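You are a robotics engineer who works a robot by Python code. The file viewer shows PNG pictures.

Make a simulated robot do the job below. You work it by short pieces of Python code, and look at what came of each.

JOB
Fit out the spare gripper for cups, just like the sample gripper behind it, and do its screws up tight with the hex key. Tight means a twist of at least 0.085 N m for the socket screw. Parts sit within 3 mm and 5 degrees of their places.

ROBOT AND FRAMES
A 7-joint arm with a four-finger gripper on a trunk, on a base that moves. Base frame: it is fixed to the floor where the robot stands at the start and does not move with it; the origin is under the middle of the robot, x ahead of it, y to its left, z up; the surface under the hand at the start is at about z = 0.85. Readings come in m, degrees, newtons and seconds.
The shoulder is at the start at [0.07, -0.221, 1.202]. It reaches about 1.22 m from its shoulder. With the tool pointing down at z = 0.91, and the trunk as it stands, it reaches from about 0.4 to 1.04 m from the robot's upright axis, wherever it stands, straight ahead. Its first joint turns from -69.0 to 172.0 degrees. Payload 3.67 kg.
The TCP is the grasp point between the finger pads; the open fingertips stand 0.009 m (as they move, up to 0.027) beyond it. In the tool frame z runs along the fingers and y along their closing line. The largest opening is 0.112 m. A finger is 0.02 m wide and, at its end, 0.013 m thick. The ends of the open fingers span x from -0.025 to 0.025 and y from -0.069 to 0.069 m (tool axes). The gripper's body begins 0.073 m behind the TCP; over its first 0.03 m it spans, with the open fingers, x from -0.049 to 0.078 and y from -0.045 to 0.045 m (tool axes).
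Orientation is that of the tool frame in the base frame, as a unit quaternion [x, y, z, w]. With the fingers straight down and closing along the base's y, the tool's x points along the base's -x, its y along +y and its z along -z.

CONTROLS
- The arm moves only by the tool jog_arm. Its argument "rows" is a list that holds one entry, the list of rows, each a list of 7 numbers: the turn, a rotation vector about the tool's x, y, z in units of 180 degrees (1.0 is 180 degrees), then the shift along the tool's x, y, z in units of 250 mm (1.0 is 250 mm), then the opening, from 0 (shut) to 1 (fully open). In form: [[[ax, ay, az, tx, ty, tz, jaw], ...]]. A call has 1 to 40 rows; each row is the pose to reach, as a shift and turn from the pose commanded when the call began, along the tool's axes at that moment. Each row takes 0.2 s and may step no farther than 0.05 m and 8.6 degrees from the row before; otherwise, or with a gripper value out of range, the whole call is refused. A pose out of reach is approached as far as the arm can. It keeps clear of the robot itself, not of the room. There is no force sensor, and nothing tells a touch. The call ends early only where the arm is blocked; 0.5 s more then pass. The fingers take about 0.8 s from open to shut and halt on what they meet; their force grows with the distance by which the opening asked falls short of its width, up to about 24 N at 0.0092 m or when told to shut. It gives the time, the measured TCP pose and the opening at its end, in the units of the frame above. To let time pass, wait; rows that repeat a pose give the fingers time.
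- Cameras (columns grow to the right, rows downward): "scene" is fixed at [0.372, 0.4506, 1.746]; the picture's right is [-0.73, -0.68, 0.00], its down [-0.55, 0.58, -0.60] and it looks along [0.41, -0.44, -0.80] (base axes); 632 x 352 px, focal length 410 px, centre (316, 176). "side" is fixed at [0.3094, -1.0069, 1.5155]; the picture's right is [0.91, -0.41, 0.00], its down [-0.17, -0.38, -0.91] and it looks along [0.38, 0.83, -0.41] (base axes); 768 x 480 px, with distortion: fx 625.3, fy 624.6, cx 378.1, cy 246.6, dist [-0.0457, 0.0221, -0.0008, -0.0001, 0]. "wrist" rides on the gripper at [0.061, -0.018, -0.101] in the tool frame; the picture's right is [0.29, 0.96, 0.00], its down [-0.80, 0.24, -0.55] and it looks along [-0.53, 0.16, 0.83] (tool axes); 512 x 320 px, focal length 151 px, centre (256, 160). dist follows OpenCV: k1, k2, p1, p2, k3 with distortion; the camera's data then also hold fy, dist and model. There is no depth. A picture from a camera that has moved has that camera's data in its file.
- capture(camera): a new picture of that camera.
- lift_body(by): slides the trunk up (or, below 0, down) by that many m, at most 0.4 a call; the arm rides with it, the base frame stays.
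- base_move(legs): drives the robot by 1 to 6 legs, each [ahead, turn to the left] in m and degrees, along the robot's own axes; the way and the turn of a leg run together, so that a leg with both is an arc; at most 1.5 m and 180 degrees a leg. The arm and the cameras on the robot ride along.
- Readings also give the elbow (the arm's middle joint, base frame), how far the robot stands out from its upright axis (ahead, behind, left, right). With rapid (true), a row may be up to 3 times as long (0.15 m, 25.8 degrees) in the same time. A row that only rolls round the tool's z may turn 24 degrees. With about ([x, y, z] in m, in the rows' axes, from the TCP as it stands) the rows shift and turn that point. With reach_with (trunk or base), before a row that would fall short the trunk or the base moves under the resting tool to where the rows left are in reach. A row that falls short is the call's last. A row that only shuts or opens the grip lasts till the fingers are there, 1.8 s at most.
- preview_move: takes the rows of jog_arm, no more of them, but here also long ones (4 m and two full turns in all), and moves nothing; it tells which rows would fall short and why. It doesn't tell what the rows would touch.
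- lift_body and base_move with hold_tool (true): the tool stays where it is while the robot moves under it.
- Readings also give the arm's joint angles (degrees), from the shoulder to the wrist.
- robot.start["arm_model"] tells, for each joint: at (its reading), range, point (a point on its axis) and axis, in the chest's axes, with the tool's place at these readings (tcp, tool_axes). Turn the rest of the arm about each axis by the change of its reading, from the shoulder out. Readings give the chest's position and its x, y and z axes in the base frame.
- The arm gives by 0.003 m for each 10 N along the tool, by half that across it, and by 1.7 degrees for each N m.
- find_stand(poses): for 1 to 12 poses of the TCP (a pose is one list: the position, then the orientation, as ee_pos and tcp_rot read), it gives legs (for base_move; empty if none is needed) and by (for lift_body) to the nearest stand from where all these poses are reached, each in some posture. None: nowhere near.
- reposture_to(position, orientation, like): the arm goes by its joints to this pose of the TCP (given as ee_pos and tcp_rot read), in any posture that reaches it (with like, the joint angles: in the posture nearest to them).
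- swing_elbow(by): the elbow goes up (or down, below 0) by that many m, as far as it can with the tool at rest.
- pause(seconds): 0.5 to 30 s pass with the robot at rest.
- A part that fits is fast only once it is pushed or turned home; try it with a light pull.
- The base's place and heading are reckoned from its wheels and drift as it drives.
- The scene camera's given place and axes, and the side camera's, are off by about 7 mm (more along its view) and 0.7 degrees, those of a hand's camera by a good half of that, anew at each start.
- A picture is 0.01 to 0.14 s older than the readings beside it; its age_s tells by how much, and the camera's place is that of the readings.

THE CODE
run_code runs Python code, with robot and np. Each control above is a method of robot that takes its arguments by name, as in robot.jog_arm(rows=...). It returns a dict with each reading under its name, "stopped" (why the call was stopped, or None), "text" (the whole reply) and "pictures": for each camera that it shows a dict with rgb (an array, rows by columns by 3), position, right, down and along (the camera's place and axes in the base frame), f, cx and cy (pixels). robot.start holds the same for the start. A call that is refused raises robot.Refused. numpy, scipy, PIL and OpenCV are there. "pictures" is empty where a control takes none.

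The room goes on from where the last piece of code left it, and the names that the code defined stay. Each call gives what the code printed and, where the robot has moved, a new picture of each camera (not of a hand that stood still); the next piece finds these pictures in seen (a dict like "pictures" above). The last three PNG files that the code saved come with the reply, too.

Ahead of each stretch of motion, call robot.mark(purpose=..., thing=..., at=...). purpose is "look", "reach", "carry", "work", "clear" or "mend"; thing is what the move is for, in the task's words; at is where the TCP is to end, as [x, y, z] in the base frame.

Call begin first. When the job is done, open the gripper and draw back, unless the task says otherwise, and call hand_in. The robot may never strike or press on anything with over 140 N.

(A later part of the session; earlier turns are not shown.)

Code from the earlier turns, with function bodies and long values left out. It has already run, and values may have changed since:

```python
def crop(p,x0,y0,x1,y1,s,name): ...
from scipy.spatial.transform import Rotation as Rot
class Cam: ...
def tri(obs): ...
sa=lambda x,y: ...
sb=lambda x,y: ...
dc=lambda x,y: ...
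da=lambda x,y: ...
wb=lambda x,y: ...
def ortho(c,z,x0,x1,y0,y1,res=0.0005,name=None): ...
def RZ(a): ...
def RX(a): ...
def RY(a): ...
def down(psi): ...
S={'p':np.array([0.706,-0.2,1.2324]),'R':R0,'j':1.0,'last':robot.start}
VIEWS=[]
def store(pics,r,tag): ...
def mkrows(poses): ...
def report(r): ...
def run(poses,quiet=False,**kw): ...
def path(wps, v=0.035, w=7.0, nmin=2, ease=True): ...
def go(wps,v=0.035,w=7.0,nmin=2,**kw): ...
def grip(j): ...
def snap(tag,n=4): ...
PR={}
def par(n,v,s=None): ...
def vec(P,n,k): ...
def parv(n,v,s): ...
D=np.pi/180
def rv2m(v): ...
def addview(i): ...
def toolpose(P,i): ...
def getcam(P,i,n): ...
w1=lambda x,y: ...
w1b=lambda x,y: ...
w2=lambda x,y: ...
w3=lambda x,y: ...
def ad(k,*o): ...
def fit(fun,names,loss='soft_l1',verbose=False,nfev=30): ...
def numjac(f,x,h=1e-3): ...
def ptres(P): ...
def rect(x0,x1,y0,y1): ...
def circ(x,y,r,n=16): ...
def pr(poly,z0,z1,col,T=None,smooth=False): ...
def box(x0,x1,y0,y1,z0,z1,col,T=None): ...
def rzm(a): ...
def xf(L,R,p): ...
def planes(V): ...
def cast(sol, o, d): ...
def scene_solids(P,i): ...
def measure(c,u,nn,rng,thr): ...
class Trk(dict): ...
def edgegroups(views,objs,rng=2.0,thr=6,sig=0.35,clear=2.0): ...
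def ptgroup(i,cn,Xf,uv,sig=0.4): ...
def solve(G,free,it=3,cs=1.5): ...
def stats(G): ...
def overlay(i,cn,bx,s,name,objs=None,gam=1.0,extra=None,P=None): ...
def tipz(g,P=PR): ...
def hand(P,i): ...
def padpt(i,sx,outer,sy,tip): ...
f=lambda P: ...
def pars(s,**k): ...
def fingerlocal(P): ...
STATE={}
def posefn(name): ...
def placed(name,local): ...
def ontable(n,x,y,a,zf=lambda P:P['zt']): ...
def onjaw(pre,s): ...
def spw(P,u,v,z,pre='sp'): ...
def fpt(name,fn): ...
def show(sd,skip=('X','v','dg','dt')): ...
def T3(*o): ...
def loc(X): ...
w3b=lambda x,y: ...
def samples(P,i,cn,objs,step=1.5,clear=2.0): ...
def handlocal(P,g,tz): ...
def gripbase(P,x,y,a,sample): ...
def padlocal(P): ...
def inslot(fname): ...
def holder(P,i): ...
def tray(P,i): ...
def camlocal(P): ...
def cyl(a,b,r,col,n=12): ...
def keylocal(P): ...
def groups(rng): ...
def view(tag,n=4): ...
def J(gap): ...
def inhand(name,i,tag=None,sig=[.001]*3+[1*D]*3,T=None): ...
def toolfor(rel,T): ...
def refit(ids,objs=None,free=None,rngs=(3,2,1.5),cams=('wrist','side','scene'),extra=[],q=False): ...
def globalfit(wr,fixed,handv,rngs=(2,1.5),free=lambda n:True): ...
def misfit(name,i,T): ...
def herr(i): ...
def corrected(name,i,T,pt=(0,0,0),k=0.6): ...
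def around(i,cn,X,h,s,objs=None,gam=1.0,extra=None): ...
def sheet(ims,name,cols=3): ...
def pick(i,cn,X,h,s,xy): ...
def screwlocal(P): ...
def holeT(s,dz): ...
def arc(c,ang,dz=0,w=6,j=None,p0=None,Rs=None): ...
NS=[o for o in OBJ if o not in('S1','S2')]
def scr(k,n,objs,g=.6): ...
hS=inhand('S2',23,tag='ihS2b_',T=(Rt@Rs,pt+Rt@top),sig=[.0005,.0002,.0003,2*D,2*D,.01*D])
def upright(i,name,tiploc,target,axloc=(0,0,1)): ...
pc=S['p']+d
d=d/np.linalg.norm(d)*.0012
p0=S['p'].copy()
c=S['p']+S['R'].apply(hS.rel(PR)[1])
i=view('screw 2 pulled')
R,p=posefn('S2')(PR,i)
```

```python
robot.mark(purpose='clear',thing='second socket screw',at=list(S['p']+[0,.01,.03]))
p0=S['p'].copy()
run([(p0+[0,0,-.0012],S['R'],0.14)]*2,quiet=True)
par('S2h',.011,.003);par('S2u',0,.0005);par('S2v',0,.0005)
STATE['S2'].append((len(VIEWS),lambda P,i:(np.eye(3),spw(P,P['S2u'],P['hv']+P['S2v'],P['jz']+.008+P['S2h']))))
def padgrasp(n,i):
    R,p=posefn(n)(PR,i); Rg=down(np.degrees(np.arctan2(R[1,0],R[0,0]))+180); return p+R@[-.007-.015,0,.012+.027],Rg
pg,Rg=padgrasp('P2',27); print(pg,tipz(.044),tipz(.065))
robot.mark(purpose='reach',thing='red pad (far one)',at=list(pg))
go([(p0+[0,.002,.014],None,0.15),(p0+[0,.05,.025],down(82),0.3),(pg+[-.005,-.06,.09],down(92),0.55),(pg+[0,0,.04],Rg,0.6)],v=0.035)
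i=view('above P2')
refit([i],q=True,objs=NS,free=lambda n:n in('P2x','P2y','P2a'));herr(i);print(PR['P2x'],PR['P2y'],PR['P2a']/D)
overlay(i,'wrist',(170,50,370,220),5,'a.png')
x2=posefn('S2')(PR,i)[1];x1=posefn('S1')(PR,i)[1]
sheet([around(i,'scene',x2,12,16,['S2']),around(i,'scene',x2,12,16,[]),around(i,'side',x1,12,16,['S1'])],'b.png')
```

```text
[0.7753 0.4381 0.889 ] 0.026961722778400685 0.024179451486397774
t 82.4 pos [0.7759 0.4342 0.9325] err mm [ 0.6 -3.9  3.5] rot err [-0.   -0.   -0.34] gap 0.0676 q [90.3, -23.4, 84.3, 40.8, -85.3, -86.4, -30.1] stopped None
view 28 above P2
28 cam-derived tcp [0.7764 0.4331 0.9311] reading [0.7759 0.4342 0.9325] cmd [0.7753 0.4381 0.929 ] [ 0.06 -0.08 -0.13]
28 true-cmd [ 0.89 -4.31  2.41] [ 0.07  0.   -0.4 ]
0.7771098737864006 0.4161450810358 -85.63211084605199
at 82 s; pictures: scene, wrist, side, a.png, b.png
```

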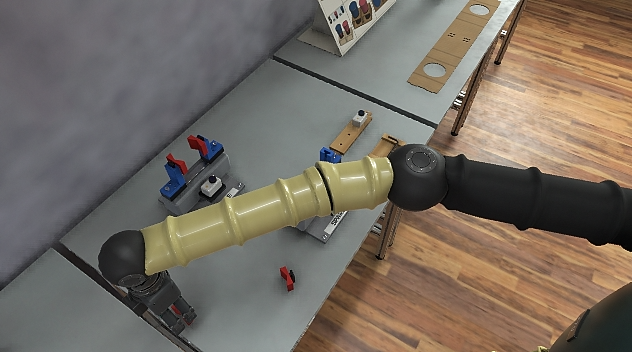

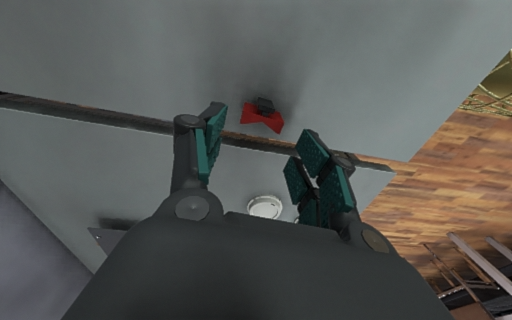

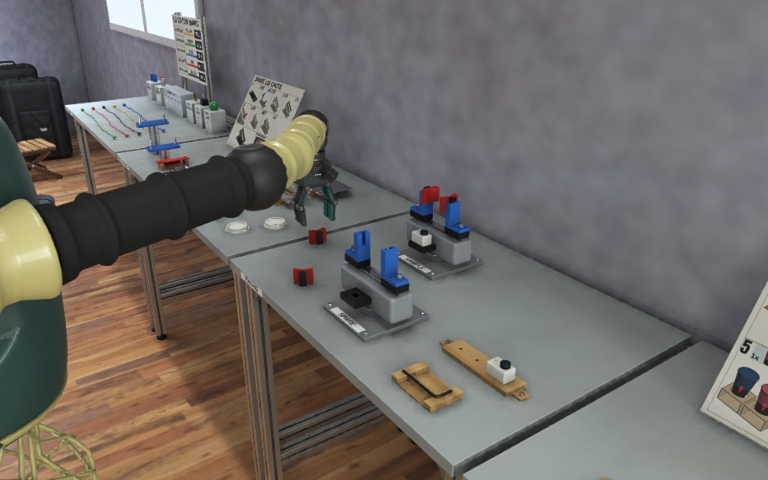

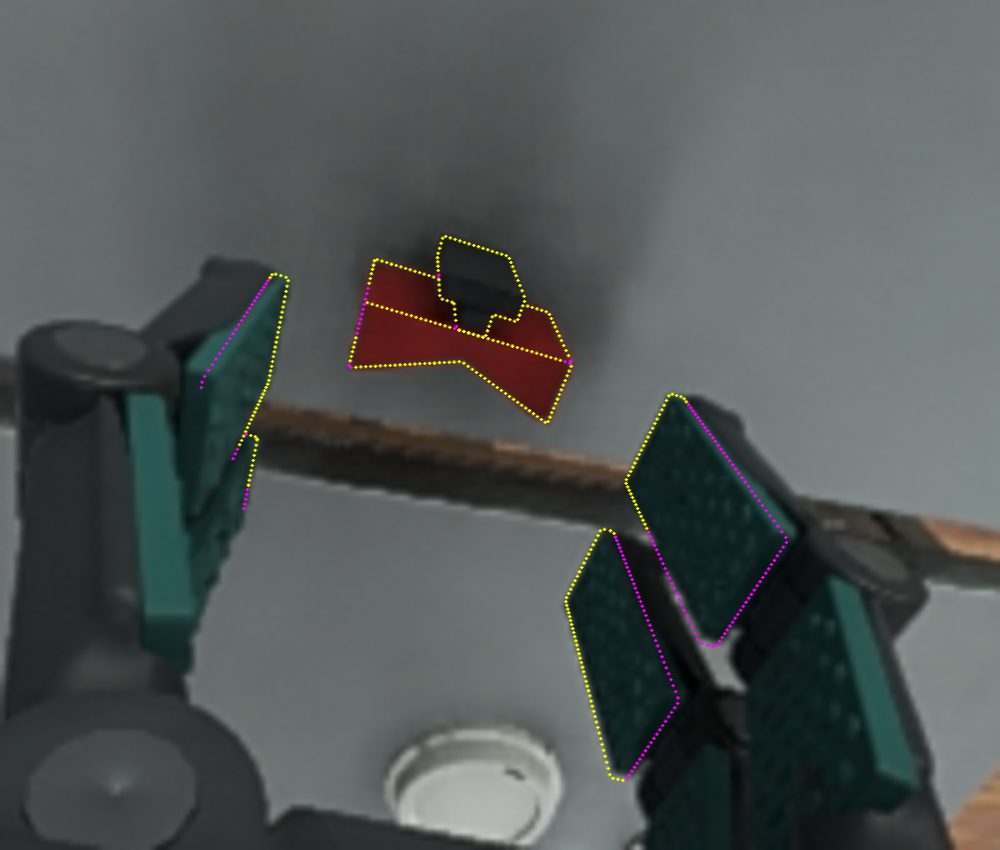

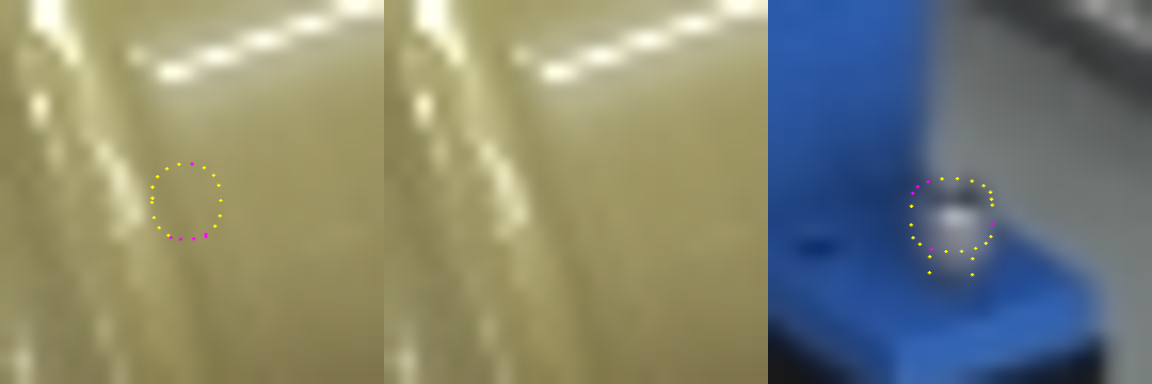

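```python
print(S['last']['text'])
pg,Rg=padgrasp('P2',28)
for d in([0,0,0],[0,-.005,0],[0,-.01,0],[0,-.03,0]):
    print(d,robot.preview_move(rows=[mkrows([(pg+d,Rg,.5)])])['text'])
```

```text
t: 82.4
ee_pos: [0.7759, 0.4342, 0.9325]
tcp_rot: [0.733, -0.681, 0.0, 0.0]
finger_gap: 0.0676
joint angles: [90.3, -23.4, 84.3, 40.8, -85.3, -86.4, -30.1]
elbow: [0.531, 0.0176, 1.1784]
out of reach, approached as far as the arm can: row 13 (row 13: joint 2 at its end (1 is at the shoulder); short by 0.004 m and 0.0 degrees)
joints allow a turn about the tool's z of: [200.0, -140.0]
trunk travel left (down, up): [-0.65, 0.19]
robot x, y, heading: [-0.0007, 0.0046, 0.1]
stands out: [0.832, 0.28, 0.486, 0.31]
chest position: [0.0011, -0.0007, 1.1813]
chest axes: [[1.0, -0.0001, 0.0001], [0.0001, 1.0, 0.0], [-0.0001, 0.0, 1.0]]
[0, 0, 0] every row is in reach
[0, -0.005, 0] every row is in reach
[0, -0.01, 0] every row is in reach
[0, -0.03, 0] every row is in reach
at 82 s; pictures: scene, wrist, side
```

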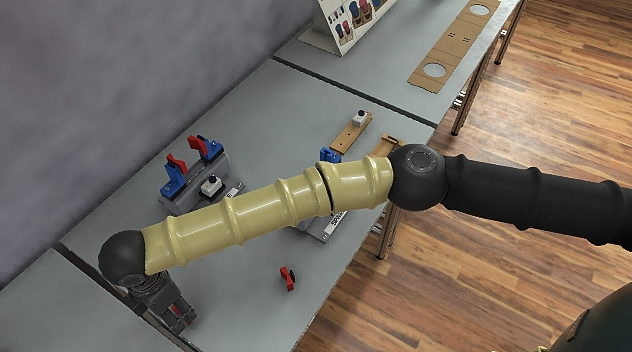

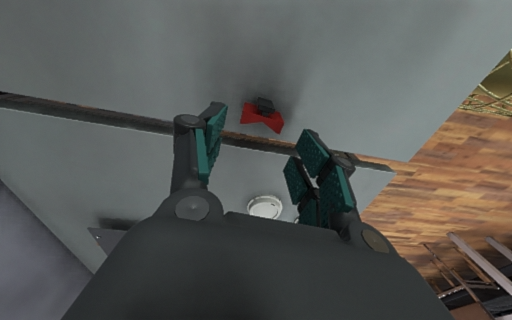

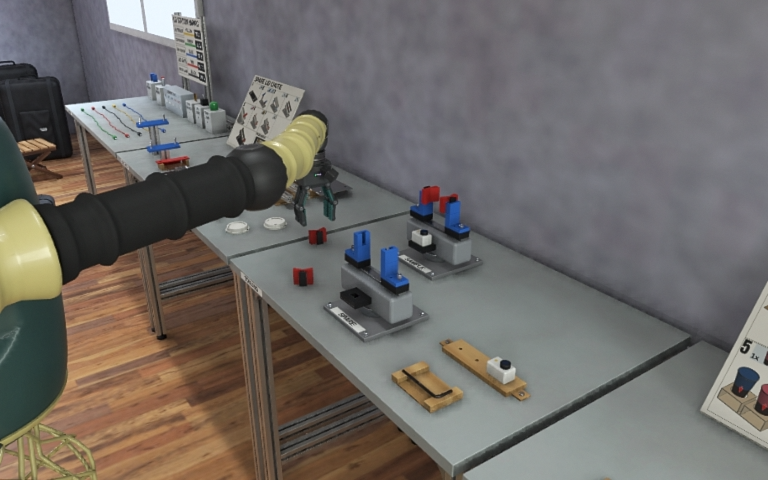

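```python
pt,Rt=toolpose(PR,28); S['p']=(pt+VIEWS[28]['p'])/2-[.0005,0,0]
r=go([(pg+[0,-.002,0],Rg,0.55)],v=0.012); print(r['text'])
```

```text
t 83.6 pos [0.7756 0.433  0.9106] err mm [ 0.2 -3.1 21.6] rot err [ 0.08 -0.08 -0.48] gap 0.0633 q [84.8, -23.6, 92.4, 40.0, -96.4, -89.2, -30.3] stopped None
t: 83.6
ee_pos: [0.7756, 0.433, 0.9106]
tcp_rot: [0.731, -0.683, 0.0, -0.001]
finger_gap: 0.0633
joint angles: [84.8, -23.6, 92.4, 40.0, -96.4, -89.2, -30.3]
elbow: [0.5312, 0.0211, 1.1422]
out of reach, approached as far as the arm can: row 4 (row 4: joint 2 at its end (1 is at the shoulder); short by 0.011 m and 0.0 degrees)
joints allow a turn about the tool's z of: [200.0, -140.0]
trunk travel left (down, up): [-0.629, 0.211]
robot x, y, heading: [-0.0007, 0.0046, 0.1]
stands out: [0.831, 0.28, 0.486, 0.31]
chest position: [-0.0001, -0.0007, 1.1815]
chest axes: [[1.0, 0.0, 0.0004], [0.0, 1.0, -0.0001], [-0.0004, 0.0001, 1.0]]
at 84 s; pictures: scene, wrist, side
```

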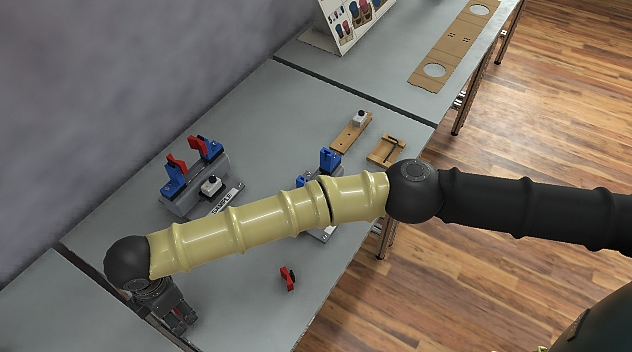

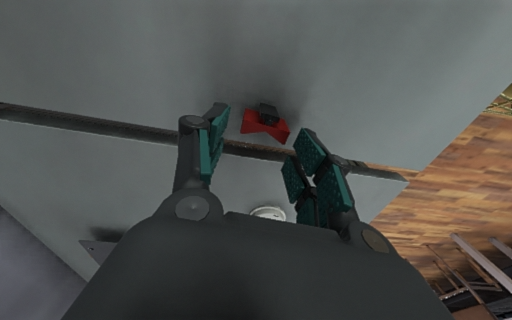

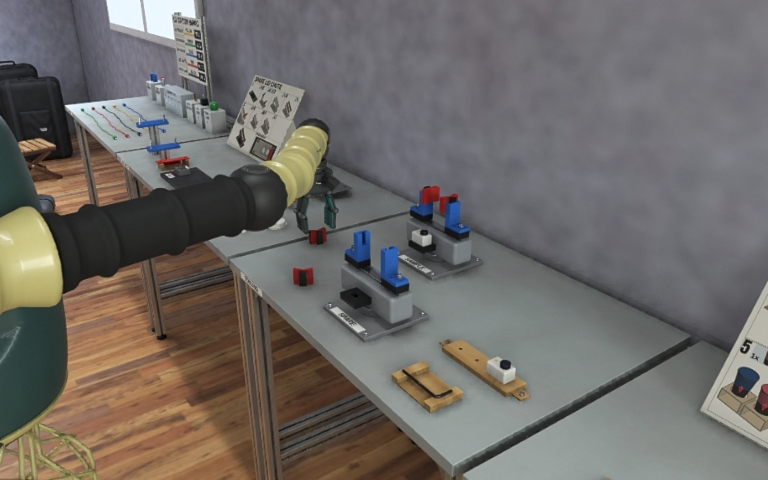

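```python
def sync(r,k=None):
    S['p']=np.array(r['ee_pos']);S['R']=Rot.from_quat(r['tcp_rot']);S['last']=r
r=robot.lift_body(by=-0.021); sync(r); print(r['text'])
r=run([(S['p'],S['R'],0.0)]*4); print(r['text']); sync(r)
i=view('P2 gripped',2)
hP=inhand('P2',i,sig=[.002]*3+[2*D]*3);refit([i],q=True,objs=NS,cams=('wrist','side'));herr(i);print(hP.rel(PR))
overlay(i,'wrist',(170,50,370,220),5,'a.png')
```

```text
t: 84.5
ee_pos: [0.7766, 0.433, 0.8885]
tcp_rot: [0.731, -0.683, 0.0, -0.001]
finger_gap: 0.0633
joint angles: [85.0, -23.6, 92.4, 40.0, -96.3, -89.3, -30.3]
elbow: [0.5292, 0.0202, 1.1214]
trunk travel left (down, up): [-0.608, 0.232]
robot x, y, heading: [-0.0007, 0.0046, 0.1]
stands out: [0.831, 0.28, 0.486, 0.31]
chest position: [0.0009, -0.0008, 1.16]
chest axes: [[1.0, 0.0, -0.0003], [0.0, 1.0, 0.0], [0.0003, 0.0, 1.0]]
t 85.7 pos [0.7767 0.433  0.8886] err mm [0.1 0.  0.1] rot err [0. 0. 0.] gap 0.044 q [85.0, -23.6, 92.3, 40.0, -96.3, -89.2, -30.3] stopped None
t: 85.7
ee_pos: [0.7767, 0.433, 0.8886]
tcp_rot: [0.731, -0.683, 0.0, -0.001]
finger_gap: 0.044
joint angles: [85.0, -23.6, 92.3, 40.0, -96.3, -89.2, -30.3]
elbow: [0.5292, 0.0202, 1.1214]
joints allow a turn about the tool's z of: [200.0, -140.0]
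trunk travel left (down, up): [-0.608, 0.232]
robot x, y, heading: [-0.0007, 0.0046, 0.1]
stands out: [0.831, 0.28, 0.486, 0.31]
chest position: [0.0008, -0.0007, 1.16]
chest axes: [[1.0, 0.0, -0.0002], [0.0, 1.0, -0.0001], [0.0002, 0.0001, 1.0]]
view 29 P2 gripped
29 cam-derived tcp [0.7776 0.4325 0.8886] reading [0.7767 0.433  0.8886] cmd [0.7767 0.433  0.8886] [-0.06  0.03 -0.02]
29 true-cmd [ 0.17 -0.21 -0.09] [-0.03  0.02 -0.04]
(array([[ 0.9999, -0.0108, -0.0026],
       [-0.0108, -0.9999,  0.0003],
       [-0.0026, -0.0003, -1.    ]]), array([ 0.0183, -0.0003,  0.0375]))
at 86 s; pictures: scene, wrist, side, a.png
```

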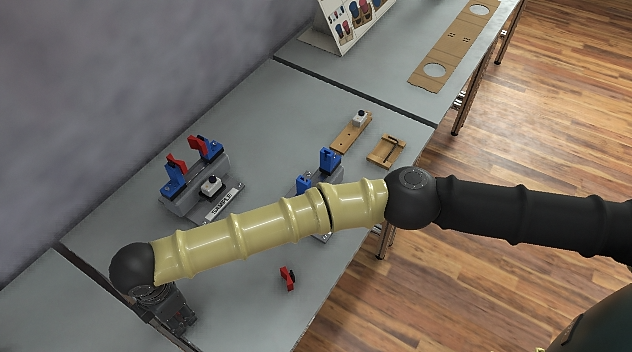

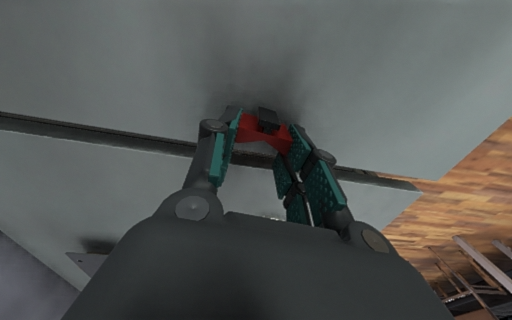

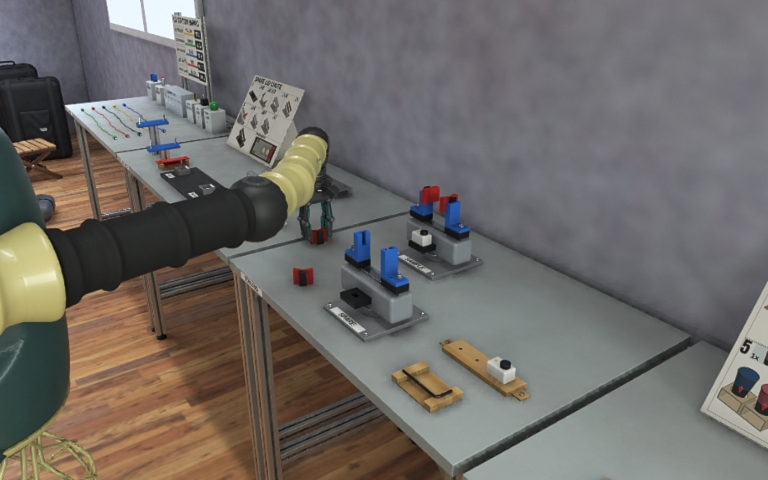

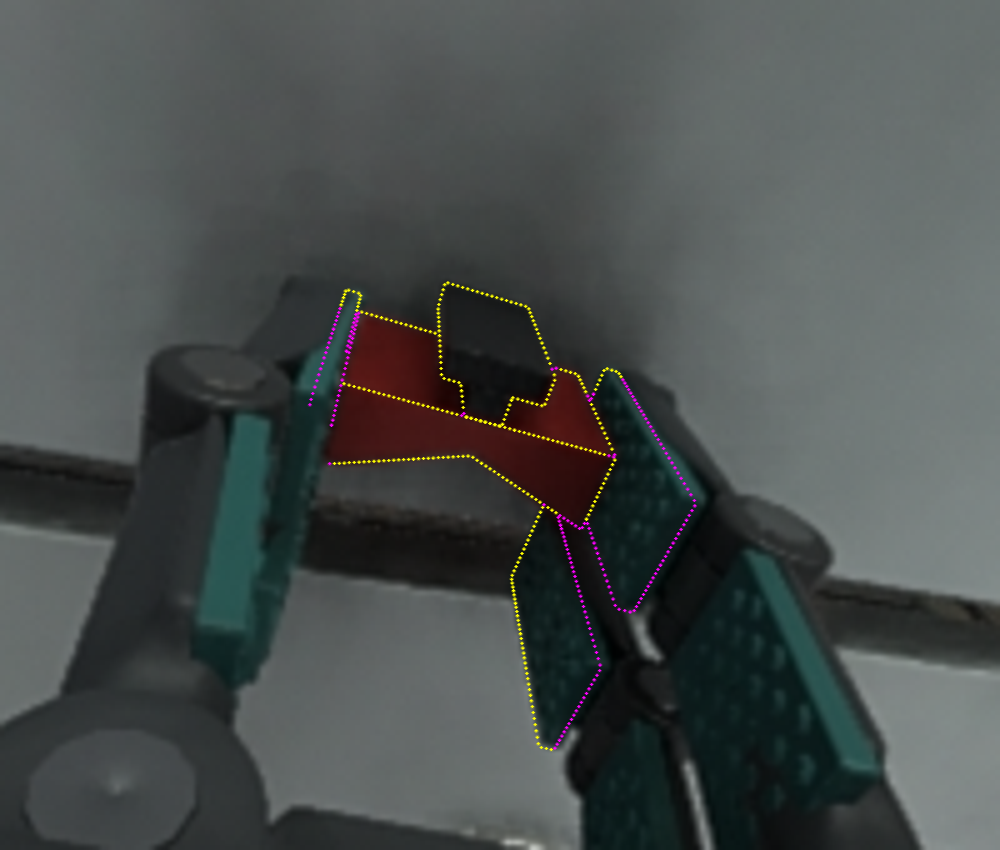

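```python
TP=inslot('B')(PR,29); p,R=toolfor(hP.rel(PR),TP); print(p)
robot.mark(purpose='carry',thing='red pad',at=list(p))
r=robot.lift_body(by=0.041); sync(r)
p0=S['p'].copy()
r=go([(p0+[-.003,-.05,.07],None,0),([0.765,0.2,1.085],down(97),0),(p+[-.003,.02,.05],R,0),(p+[0,0,.031],R,0)],v=0.028); print(r['text'])
i=view('P2 over slot')
hP=inhand('P2',i);refit([i],q=True,objs=NS);misfit('P2',i,TP);herr(i)
overlay(i,'wrist',(170,50,370,220),5,'a.png');overlay(i,'side',(350,200,440,310),8,'b.png')
```

```text
[ 0.7672 -0.0013  1.0301]
t 91.4 pos [0.7673 0.0008 1.0614] err mm [0.1 2.1 0.3] rot err [ 0.09  0.06 -0.13] gap 0.044 q [92.2, 27.0, 96.5, 94.0, -87.4, -97.2, -31.9] stopped None
t: 91.4
ee_pos: [0.7673, 0.0008, 1.0614]
tcp_rot: [0.761, -0.648, -0.002, -0.001]
finger_gap: 0.044
joint angles: [92.2, 27.0, 96.5, 94.0, -87.4, -97.2, -31.9]
elbow: [0.5469, -0.4271, 1.2218]
joints allow a turn about the tool's z of: [200.0, -140.0]
trunk travel left (down, up): [-0.649, 0.191]
robot x, y, heading: [-0.0007, 0.0046, 0.1]
stands out: [0.822, 0.28, 0.3, 0.507]
chest position: [0.0002, -0.0006, 1.1973]
chest axes: [[1.0, -0.0001, 0.0], [0.0001, 1.0, 0.0002], [0.0, -0.0002, 1.0]]
view 30 P2 over slot
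30 cam-derived tcp [ 0.7673 -0.0015  1.062 ] reading [0.7673 0.0008 1.0614] cmd [ 0.7672 -0.0013  1.0611] [-0.15 -0.13 -0.01]
P2 off target: mm (own axes) [-0.53 -0.15 30.44] deg [-0.42  0.06  0.24]
30 true-cmd [0.44 0.14 0.49] [ 0.18 -0.04 -0.1 ]
at 91 s; pictures: scene, wrist, side, a.png, b.png
```

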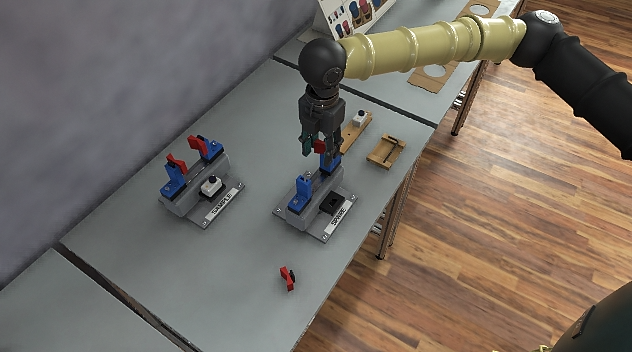

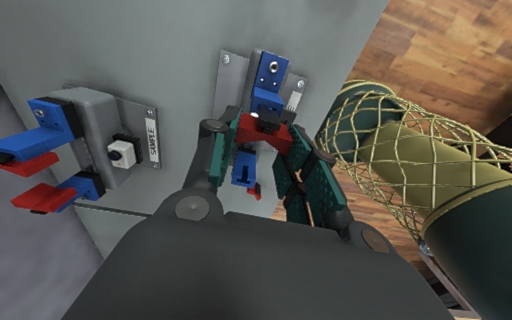

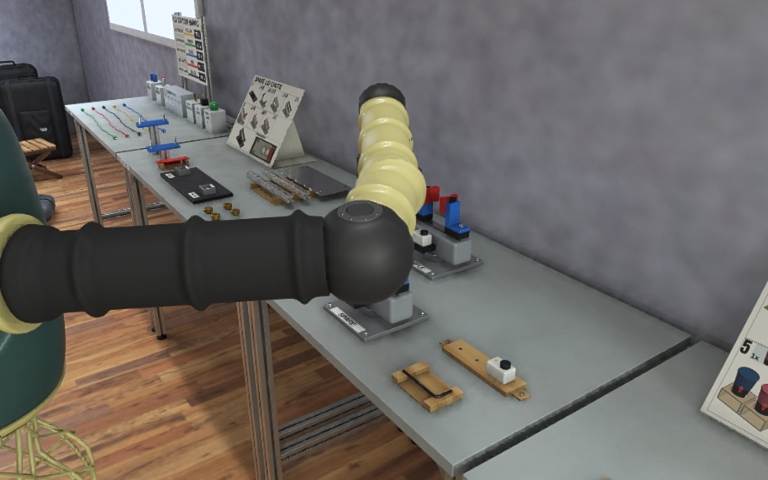

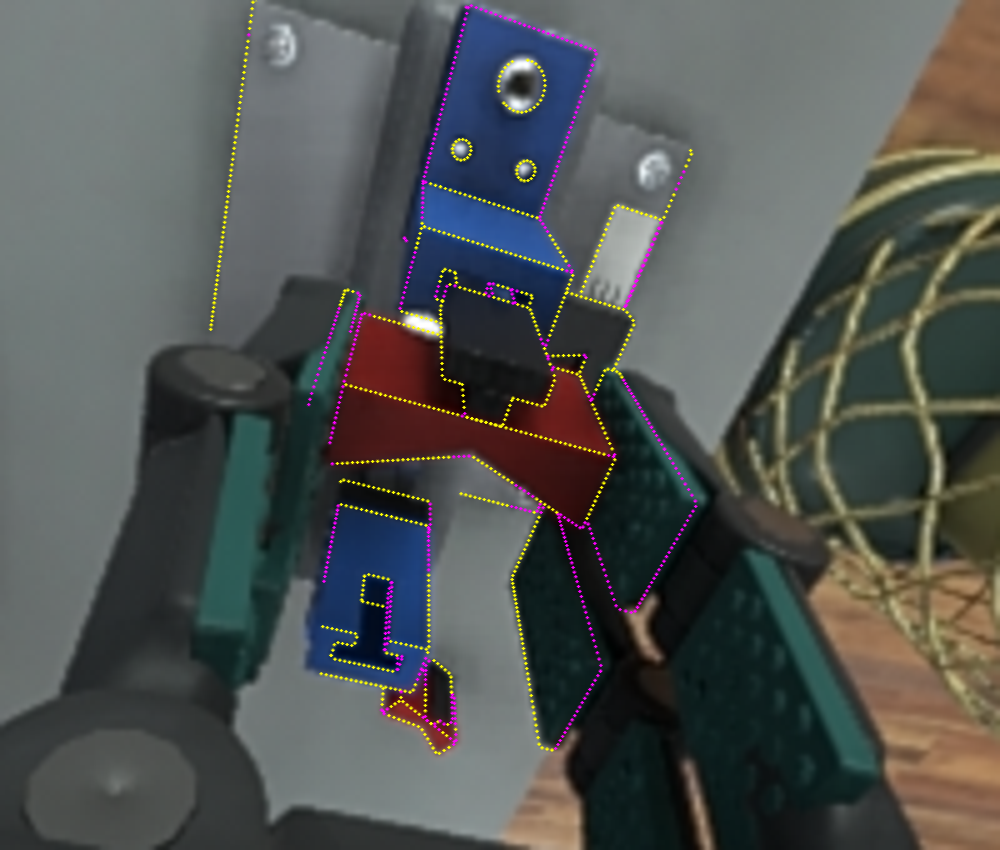

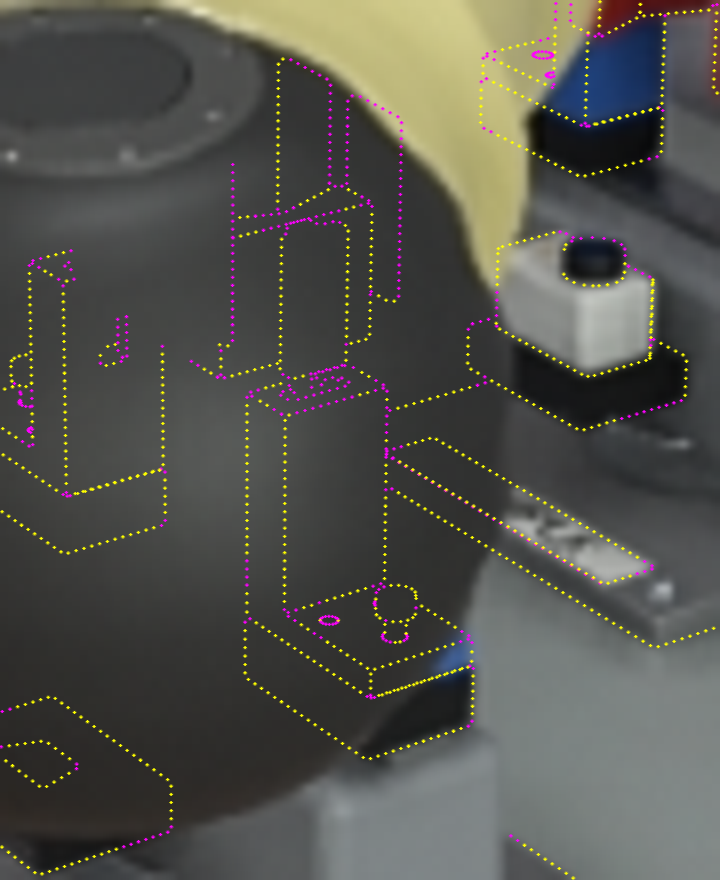

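```python
def seated(n,s):
    parv('se'+n,np.zeros(3),[.0003,.0003,.5*D]); g=onjaw('sp',s)
    def f(P,i):
        R,p=g(P,i); d=vec(P,'se'+n,3); R2=R@rzm(d[2]); return R2,p+R@[d[0]+.025,d[1],0]-R2@[.025,0,0]
    STATE[n][-1]=(STATE[n][-1][0],f)
seated('A',1);seated('B',-1)
refit([30],q=True,objs=NS,cams=('wrist','scene'),free=lambda n:n.startswith('seB'),rngs=(1.5,1.5)); print(vec(PR,'seB',3))
TP=inslot('B')(PR,30);misfit('P2',30,TP)
p,R=corrected('P2',30,TP,(.007,0,0),k=.5)
def zerr(r): return r['ee_pos'][2]-S['p'][2]
z0=zerr(S['last'])
r=go([(p+[0,0,.028],R,0),(p+[0,0,.021],R,0)],v=0.003)
if zerr(r)-z0<0.002:
    r=go([(p+[0,0,-.002],R,0)],v=0.006)
i=view('P2 in slot')
hP=inhand('P2',i);refit([i],q=True,objs=NS,cams=('wrist','scene'));misfit('P2',i,TP);herr(i)
overlay(i,'wrist',(170,50,370,220),5,'a.png')
```

```text
[-0.0007 -0.0002 -0.0053]
P2 off target: mm (own axes) [-0.21 -0.11 30.72] deg [-0.38  0.04  0.45]
t 93.0 pos [0.7658 0.0002 1.0516] err mm [-1.5  1.7  0.2] rot err [0.17 0.18 0.1 ] gap 0.044 q [91.9, 27.1, 95.9, 94.2, -87.8, -96.4, -31.9] stopped None
t 94.5 pos [0.7667 0.0006 1.0318] err mm [-0.6  2.1  3.4] rot err [-0.23  0.06  0.17] gap 0.044 q [91.3, 27.2, 94.8, 94.4, -88.5, -95.2, -31.9] stopped None
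view 31 P2 in slot
31 cam-derived tcp [ 0.7685 -0.0002  1.0307] reading [0.7667 0.0006 1.0318] cmd [ 0.7673 -0.0015  1.0284] [ 0.07 -0.08 -0.07]
P2 off target: mm (own axes) [-0.61 -0.3   0.2 ] deg [-1.08  0.28  0.26]
31 true-cmd [0.31 1.12 2.51] [-0.02 -0.02  0.1 ]
at 95 s; pictures: scene, wrist, side, a.png
```

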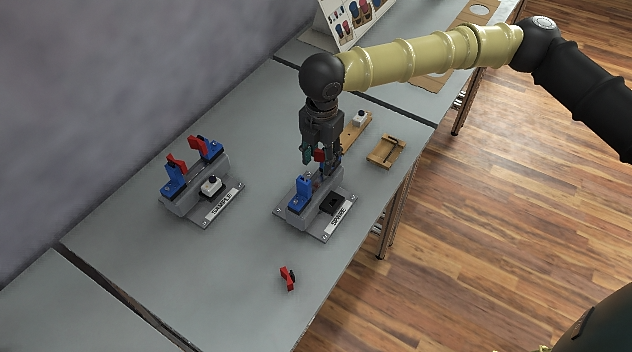

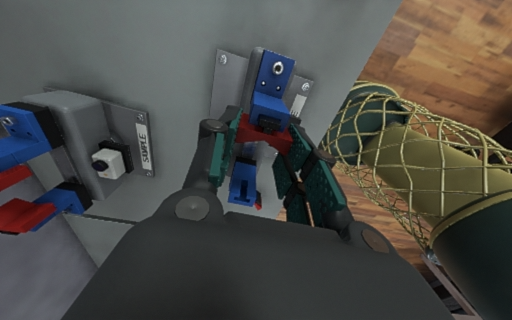

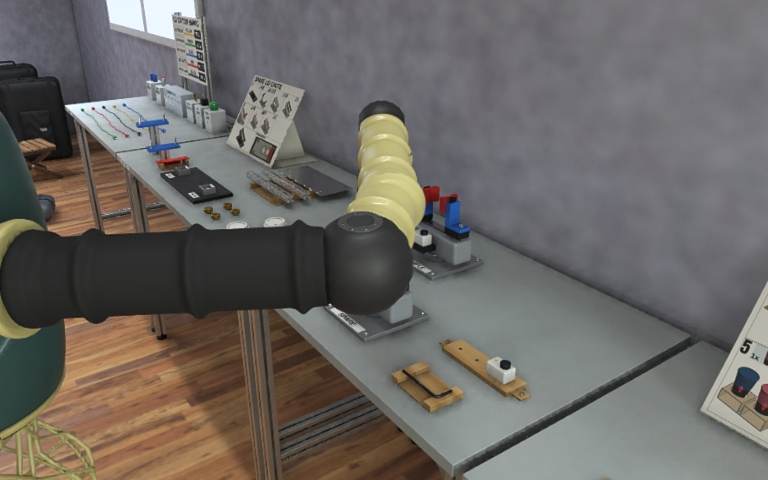

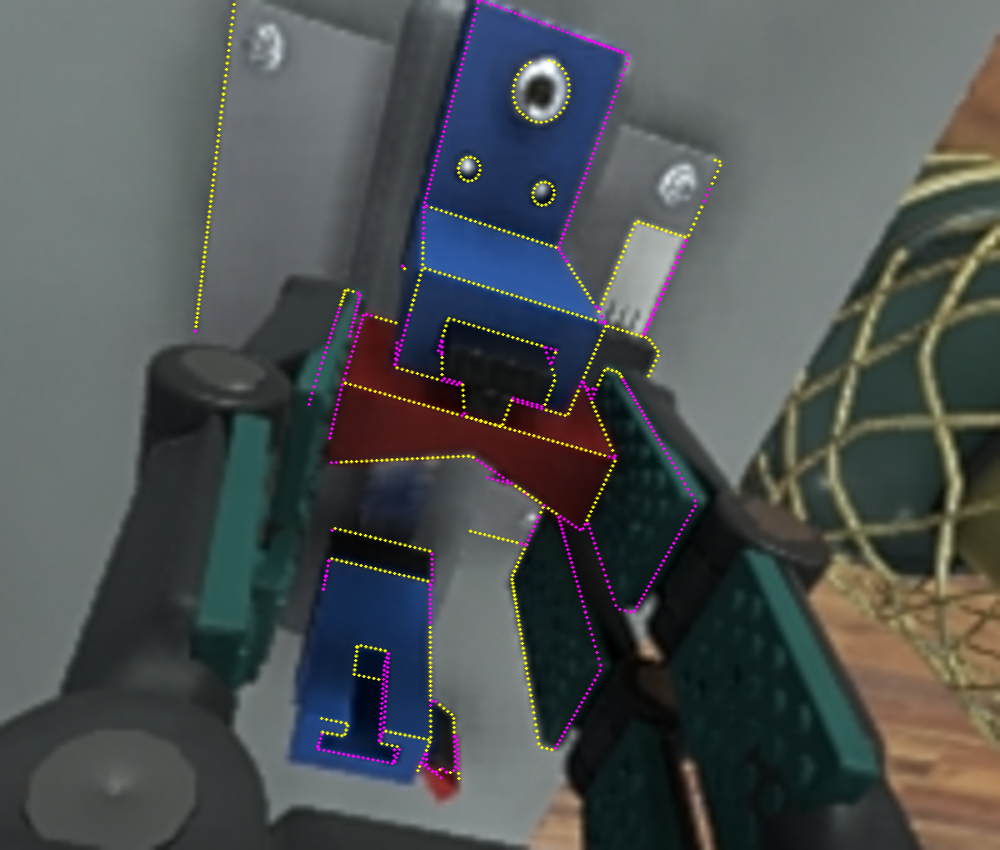

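```python
p0=S['p'].copy()
r=run([(p0+[0,0,-.0025],S['R'],0)]*2)
robot.mark(purpose='clear',thing='red pad in the right finger',at=list(p0+[0,0,.05]))
run([(p0+[0,0,.002],S['R'],0.0),(p0+[0,0,.0025],S['R'],0.52),(p0+[0,0,.0025],S['R'],0.52)],quiet=True)
go([(p0+[0,0,.05],None,0.55)],v=0.025)
r=robot.swing_elbow(by=0.3); print(r['text']); S['last']=r
def slotted(n,fn):
    parv('sl'+n,np.zeros(3),[.0005,.0005,.002]); g=inslot(fn)
    def f(P,i):
        R,p=g(P,i); return R,p+R@vec(P,'sl'+n,3)
    STATE[n].append((len(VIEWS),f))
slotted('P2','B')
pg,Rg=padgrasp('P1',27)
robot.mark(purpose='reach',thing='second red pad',at=list(pg))
go([([0.72,0.13,1.065],down(84),0.58),(pg+[0,-.008,.085],down(70),0.6),(pg+[0,0,.04],Rg,0.6)],v=0.035)
i=view('above P1')
refit([i],q=True,objs=NS,free=lambda n:n in('P1x','P1y','P1a') or n.startswith('slP2'));herr(i);print(PR['P1x'],PR['P1y'],PR['P1a']/D,vec(PR,'slP2',3))
overlay(i,'wrist',(170,50,370,220),4,'a.png');overlay(i,'side',(330,200,440,310),8,'b.png')
```

```text
t 95.0 pos [0.7666 0.0008 1.0317] err mm [-0.7  2.3  5.8] rot err [-0.3  -0.02  0.17] gap 0.044 q [91.4, 27.1, 94.6, 94.4, -88.6, -95.2, -31.9] stopped None
t 97.3 pos [ 0.7665 -0.001   1.0775] err mm [-0.8  0.5 -0.9] rot err [-0.14 -0.01  0.17] gap 0.0617 q [93.7, 26.9, 96.4, 93.6, -86.2, -97.7, -32.0] stopped None
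t: 100.0
ee_pos: [0.7662, -0.0012, 1.0776]
tcp_rot: [0.762, -0.648, 0.0, -0.002]
finger_gap: 0.0617
joint angles: [133.7, 10.8, 38.9, 93.6, -40.6, -58.2, -51.7]
elbow: [0.4648, -0.294, 1.5281]
trunk travel left (down, up): [-0.641, 0.199]
robot x, y, heading: [-0.0007, 0.0046, 0.1]
stands out: [0.834, 0.28, 0.3, 0.385]
chest position: [0.0009, -0.0016, 1.193]
chest axes: [[1.0, -0.0001, -0.0005], [0.0001, 1.0, 0.0008], [0.0005, -0.0008, 1.0]]
t 103.0 pos [0.6744 0.2304 0.9293] err mm [-1.2  0.5  0.3] rot err [-0.16  0.03  0.01] gap 0.0665 q [128.7, -15.8, 37.4, 90.4, -29.6, -43.3, -9.9] stopped None
view 32 above P1
32 cam-derived tcp [0.6736 0.2302 0.9289] reading [0.6744 0.2304 0.9293] cmd [0.6756 0.2299 0.929 ] [ 0.04  0.13 -0.13]
32 true-cmd [-1.18  1.09  0.28] [-0.03 -0.1  -0.1 ]
0.6672429413857864 0.20912678055730285 -111.90056249029449 [ 0.0007 -0.0007  0.0001]
at 103 s; pictures: scene, wrist, side, a.png, b.png
```

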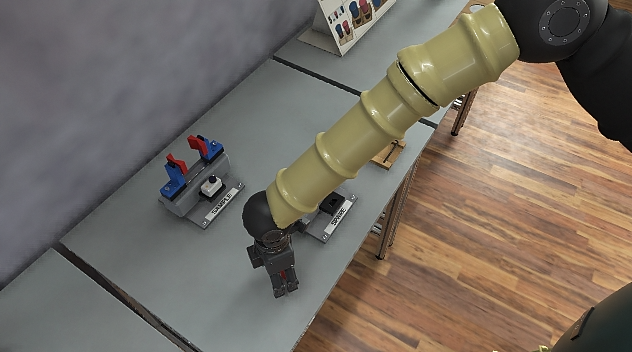

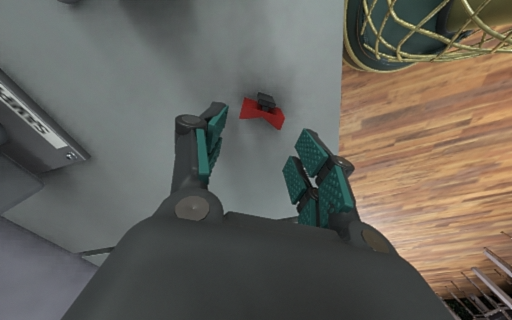

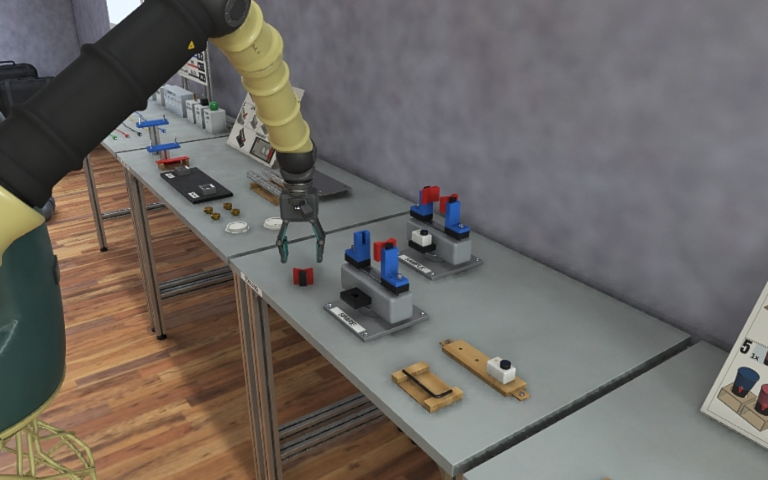

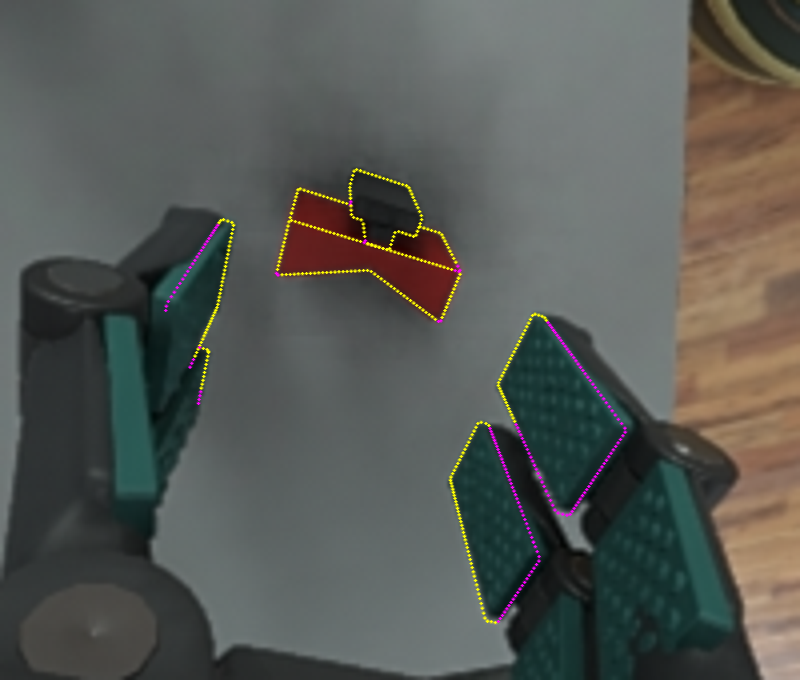

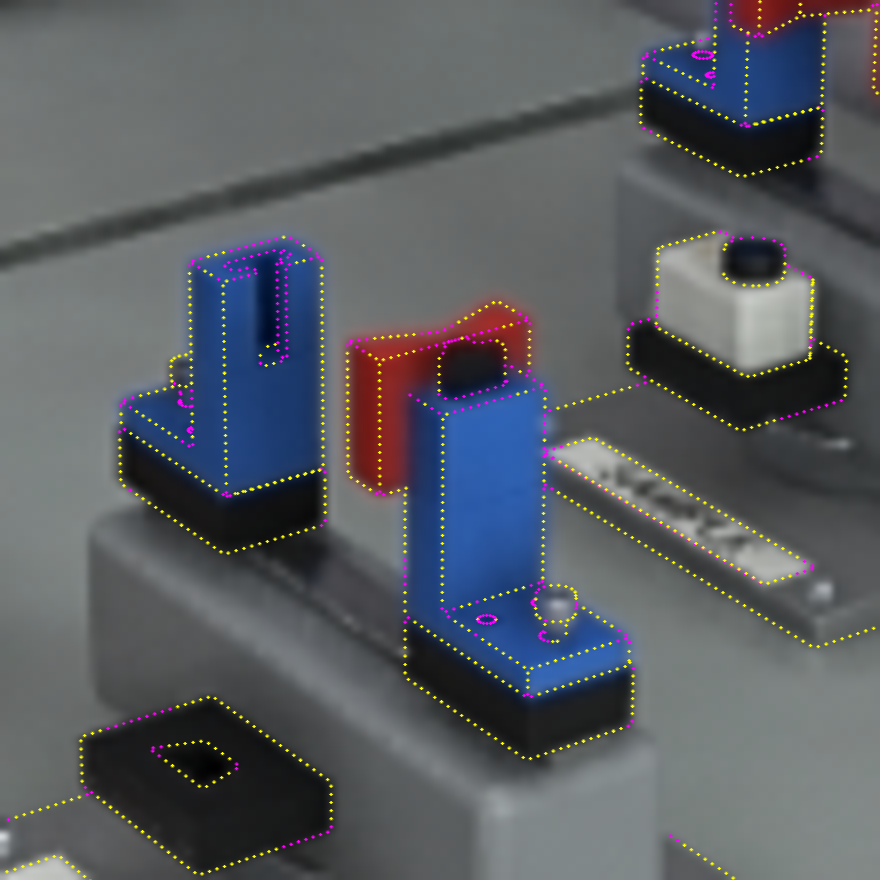

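```python
pg,Rg=padgrasp('P1',32); pt,Rt=toolpose(PR,32); off=pt-VIEWS[32]['pc']
go([(pg-off*[1,1,0]+Rg.apply([.002,0,0]),Rg,0.52)],v=0.015,quiet=True)
run([(S['p'],S['R'],0.0)]*3)
i=view('P1 gripped',2)
hP=inhand('P1',i,sig=[.002]*3+[2*D]*3);refit([i],q=True,objs=NS,cams=('wrist','side'));print(hP.rel(PR)[1])
TP=inslot('A')(PR,i); p,R=toolfor(hP.rel(PR),TP); print(p)
robot.mark(purpose='carry',thing='second red pad',at=list(p))
p0=S['p'].copy()
r=go([(p0+[0,0,.02],None,0),([0.69,0.19,1.0],down(20),0),([0.735,0.11,1.075],down(-40),0),(p+[0,.003,.046],down(-76),0),(p+[0,0,.031],R,0)],v=0.022,w=7.5)
i=view('P1 over slot')
hP=inhand('P1',i);refit([i],q=True,objs=NS,free=lambda n:n.startswith('seA'));TP=inslot('A')(PR,i);misfit('P1',i,TP);herr(i);print(vec(PR,'seA',3))
overlay(i,'wrist',(170,30,370,220),5,'a.png');overlay(i,'side',(330,200,440,310),7,'b.png')
```

```text
t 105.7 pos [0.6764 0.2292 0.8898] err mm [0.5 2.6 0.8] rot err [0.   0.   0.04] gap 0.0441 q [124.9, -15.9, 36.7, 90.0, -33.4, -41.2, -7.5] stopped None
view 33 P1 gripped
33 cam-derived tcp [0.6758 0.228  0.8891] reading [0.6764 0.2292 0.8898] cmd [0.6759 0.2266 0.889 ] [ 0.14  0.07 -0.12]
[ 0.021  -0.0004  0.0388]
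[0.76   0.0404 1.0314]
t 111.4 pos [0.761  0.0422 1.0632] err mm [1.  1.8 0.8] rot err [-0.02  0.04 -0.03] gap 0.0441 q [143.4, -13.6, 16.1, 92.9, 0.8, -48.0, 100.7] stopped None
view 34 P1 over slot
34 cam-derived tcp [0.7595 0.0412 1.062 ] reading [0.761  0.0422 1.0632] cmd [0.76   0.0404 1.0624] [-0.1  -0.   -0.01]
P1 off target: mm (own axes) [ 1.11 -0.93 31.24] deg [ 1.29 -0.67  0.07]
34 true-cmd [0.59 1.06 1.11] [-0.09  0.2  -0.01]
[-0.0002  0.0002 -0.0093]
at 111 s; pictures: scene, wrist, side, a.png, b.png
```

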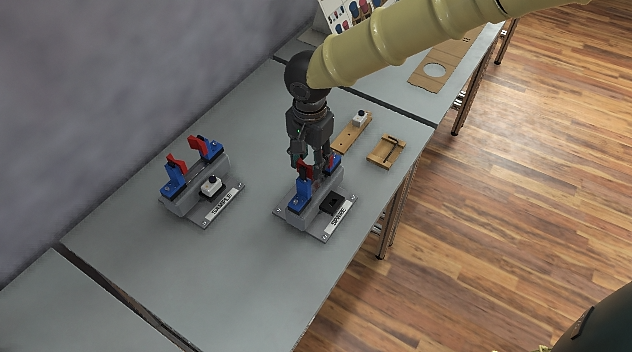

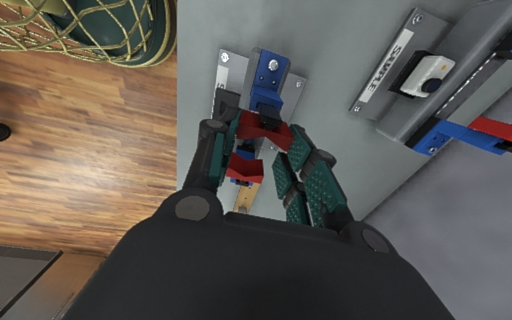

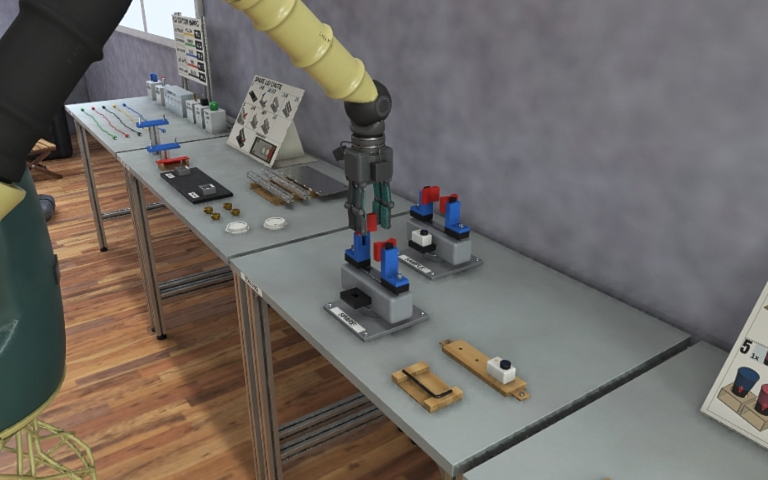

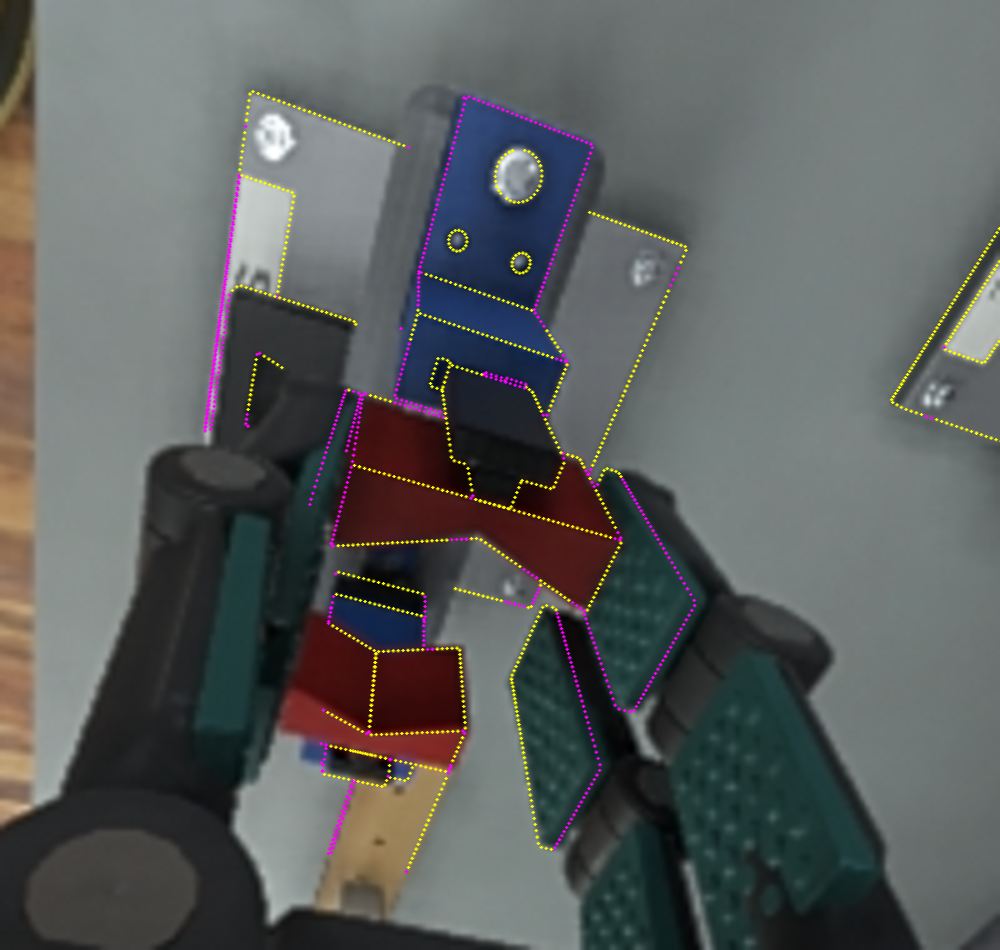

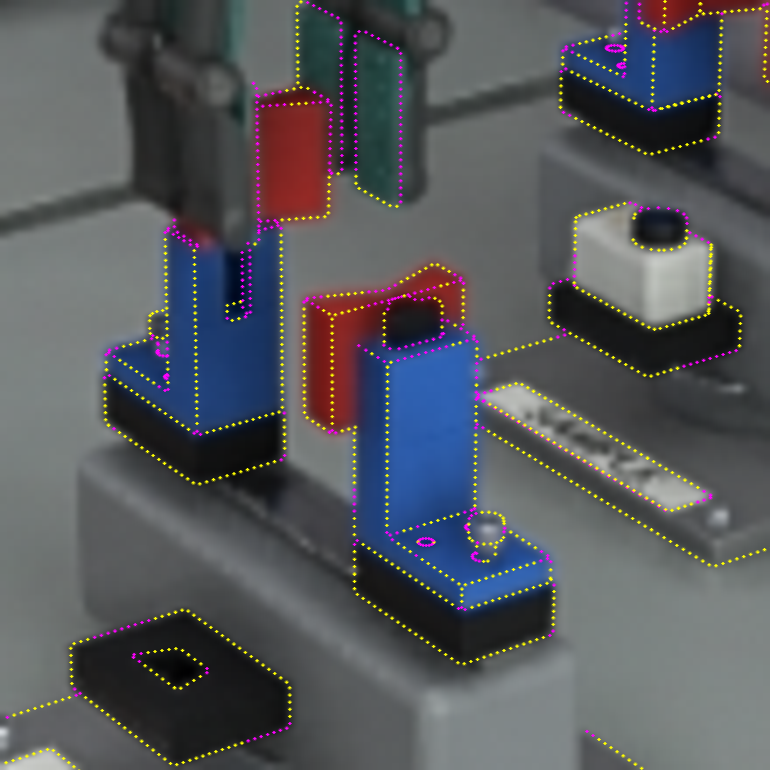

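```python
p,R=corrected('P1',34,TP,(.007,0,0),k=.4)
z0=zerr(S['last'])
r=go([(p+[0,0,.028],R,0),(p+[0,0,.0215],R,0)],v=0.003)
if zerr(r)-z0<0.002:
    r=go([(p+[0,0,-.004],R,0)],v=0.006)
i=view('P1 in slot')
hP=inhand('P1',i);refit([i],q=True,objs=NS);misfit('P1',i,TP);herr(i)
overlay(i,'wrist',(170,30,370,220),4,'a.png')
```

```text
t 112.8 pos [0.759  0.0407 1.0575] err mm [0.1 1.4 4.8] rot err [ 0.21 -0.05 -0.  ] gap 0.0441 q [143.2, -13.6, 16.0, 93.5, 0.9, -46.7, 100.5] stopped None
view 35 P1 in slot
35 cam-derived tcp [0.7591 0.0407 1.0574] reading [0.759  0.0407 1.0575] cmd [0.7589 0.0393 1.0527] [0.13 0.1  0.05]
P1 off target: mm (own axes) [ 0.5  -0.5  25.99] deg [ 0.37 -0.27  0.04]
35 true-cmd [0.66 1.77 5.8 ] [ 0.18  0.18 -0.01]
at 113 s; pictures: scene, wrist, side, a.png
```

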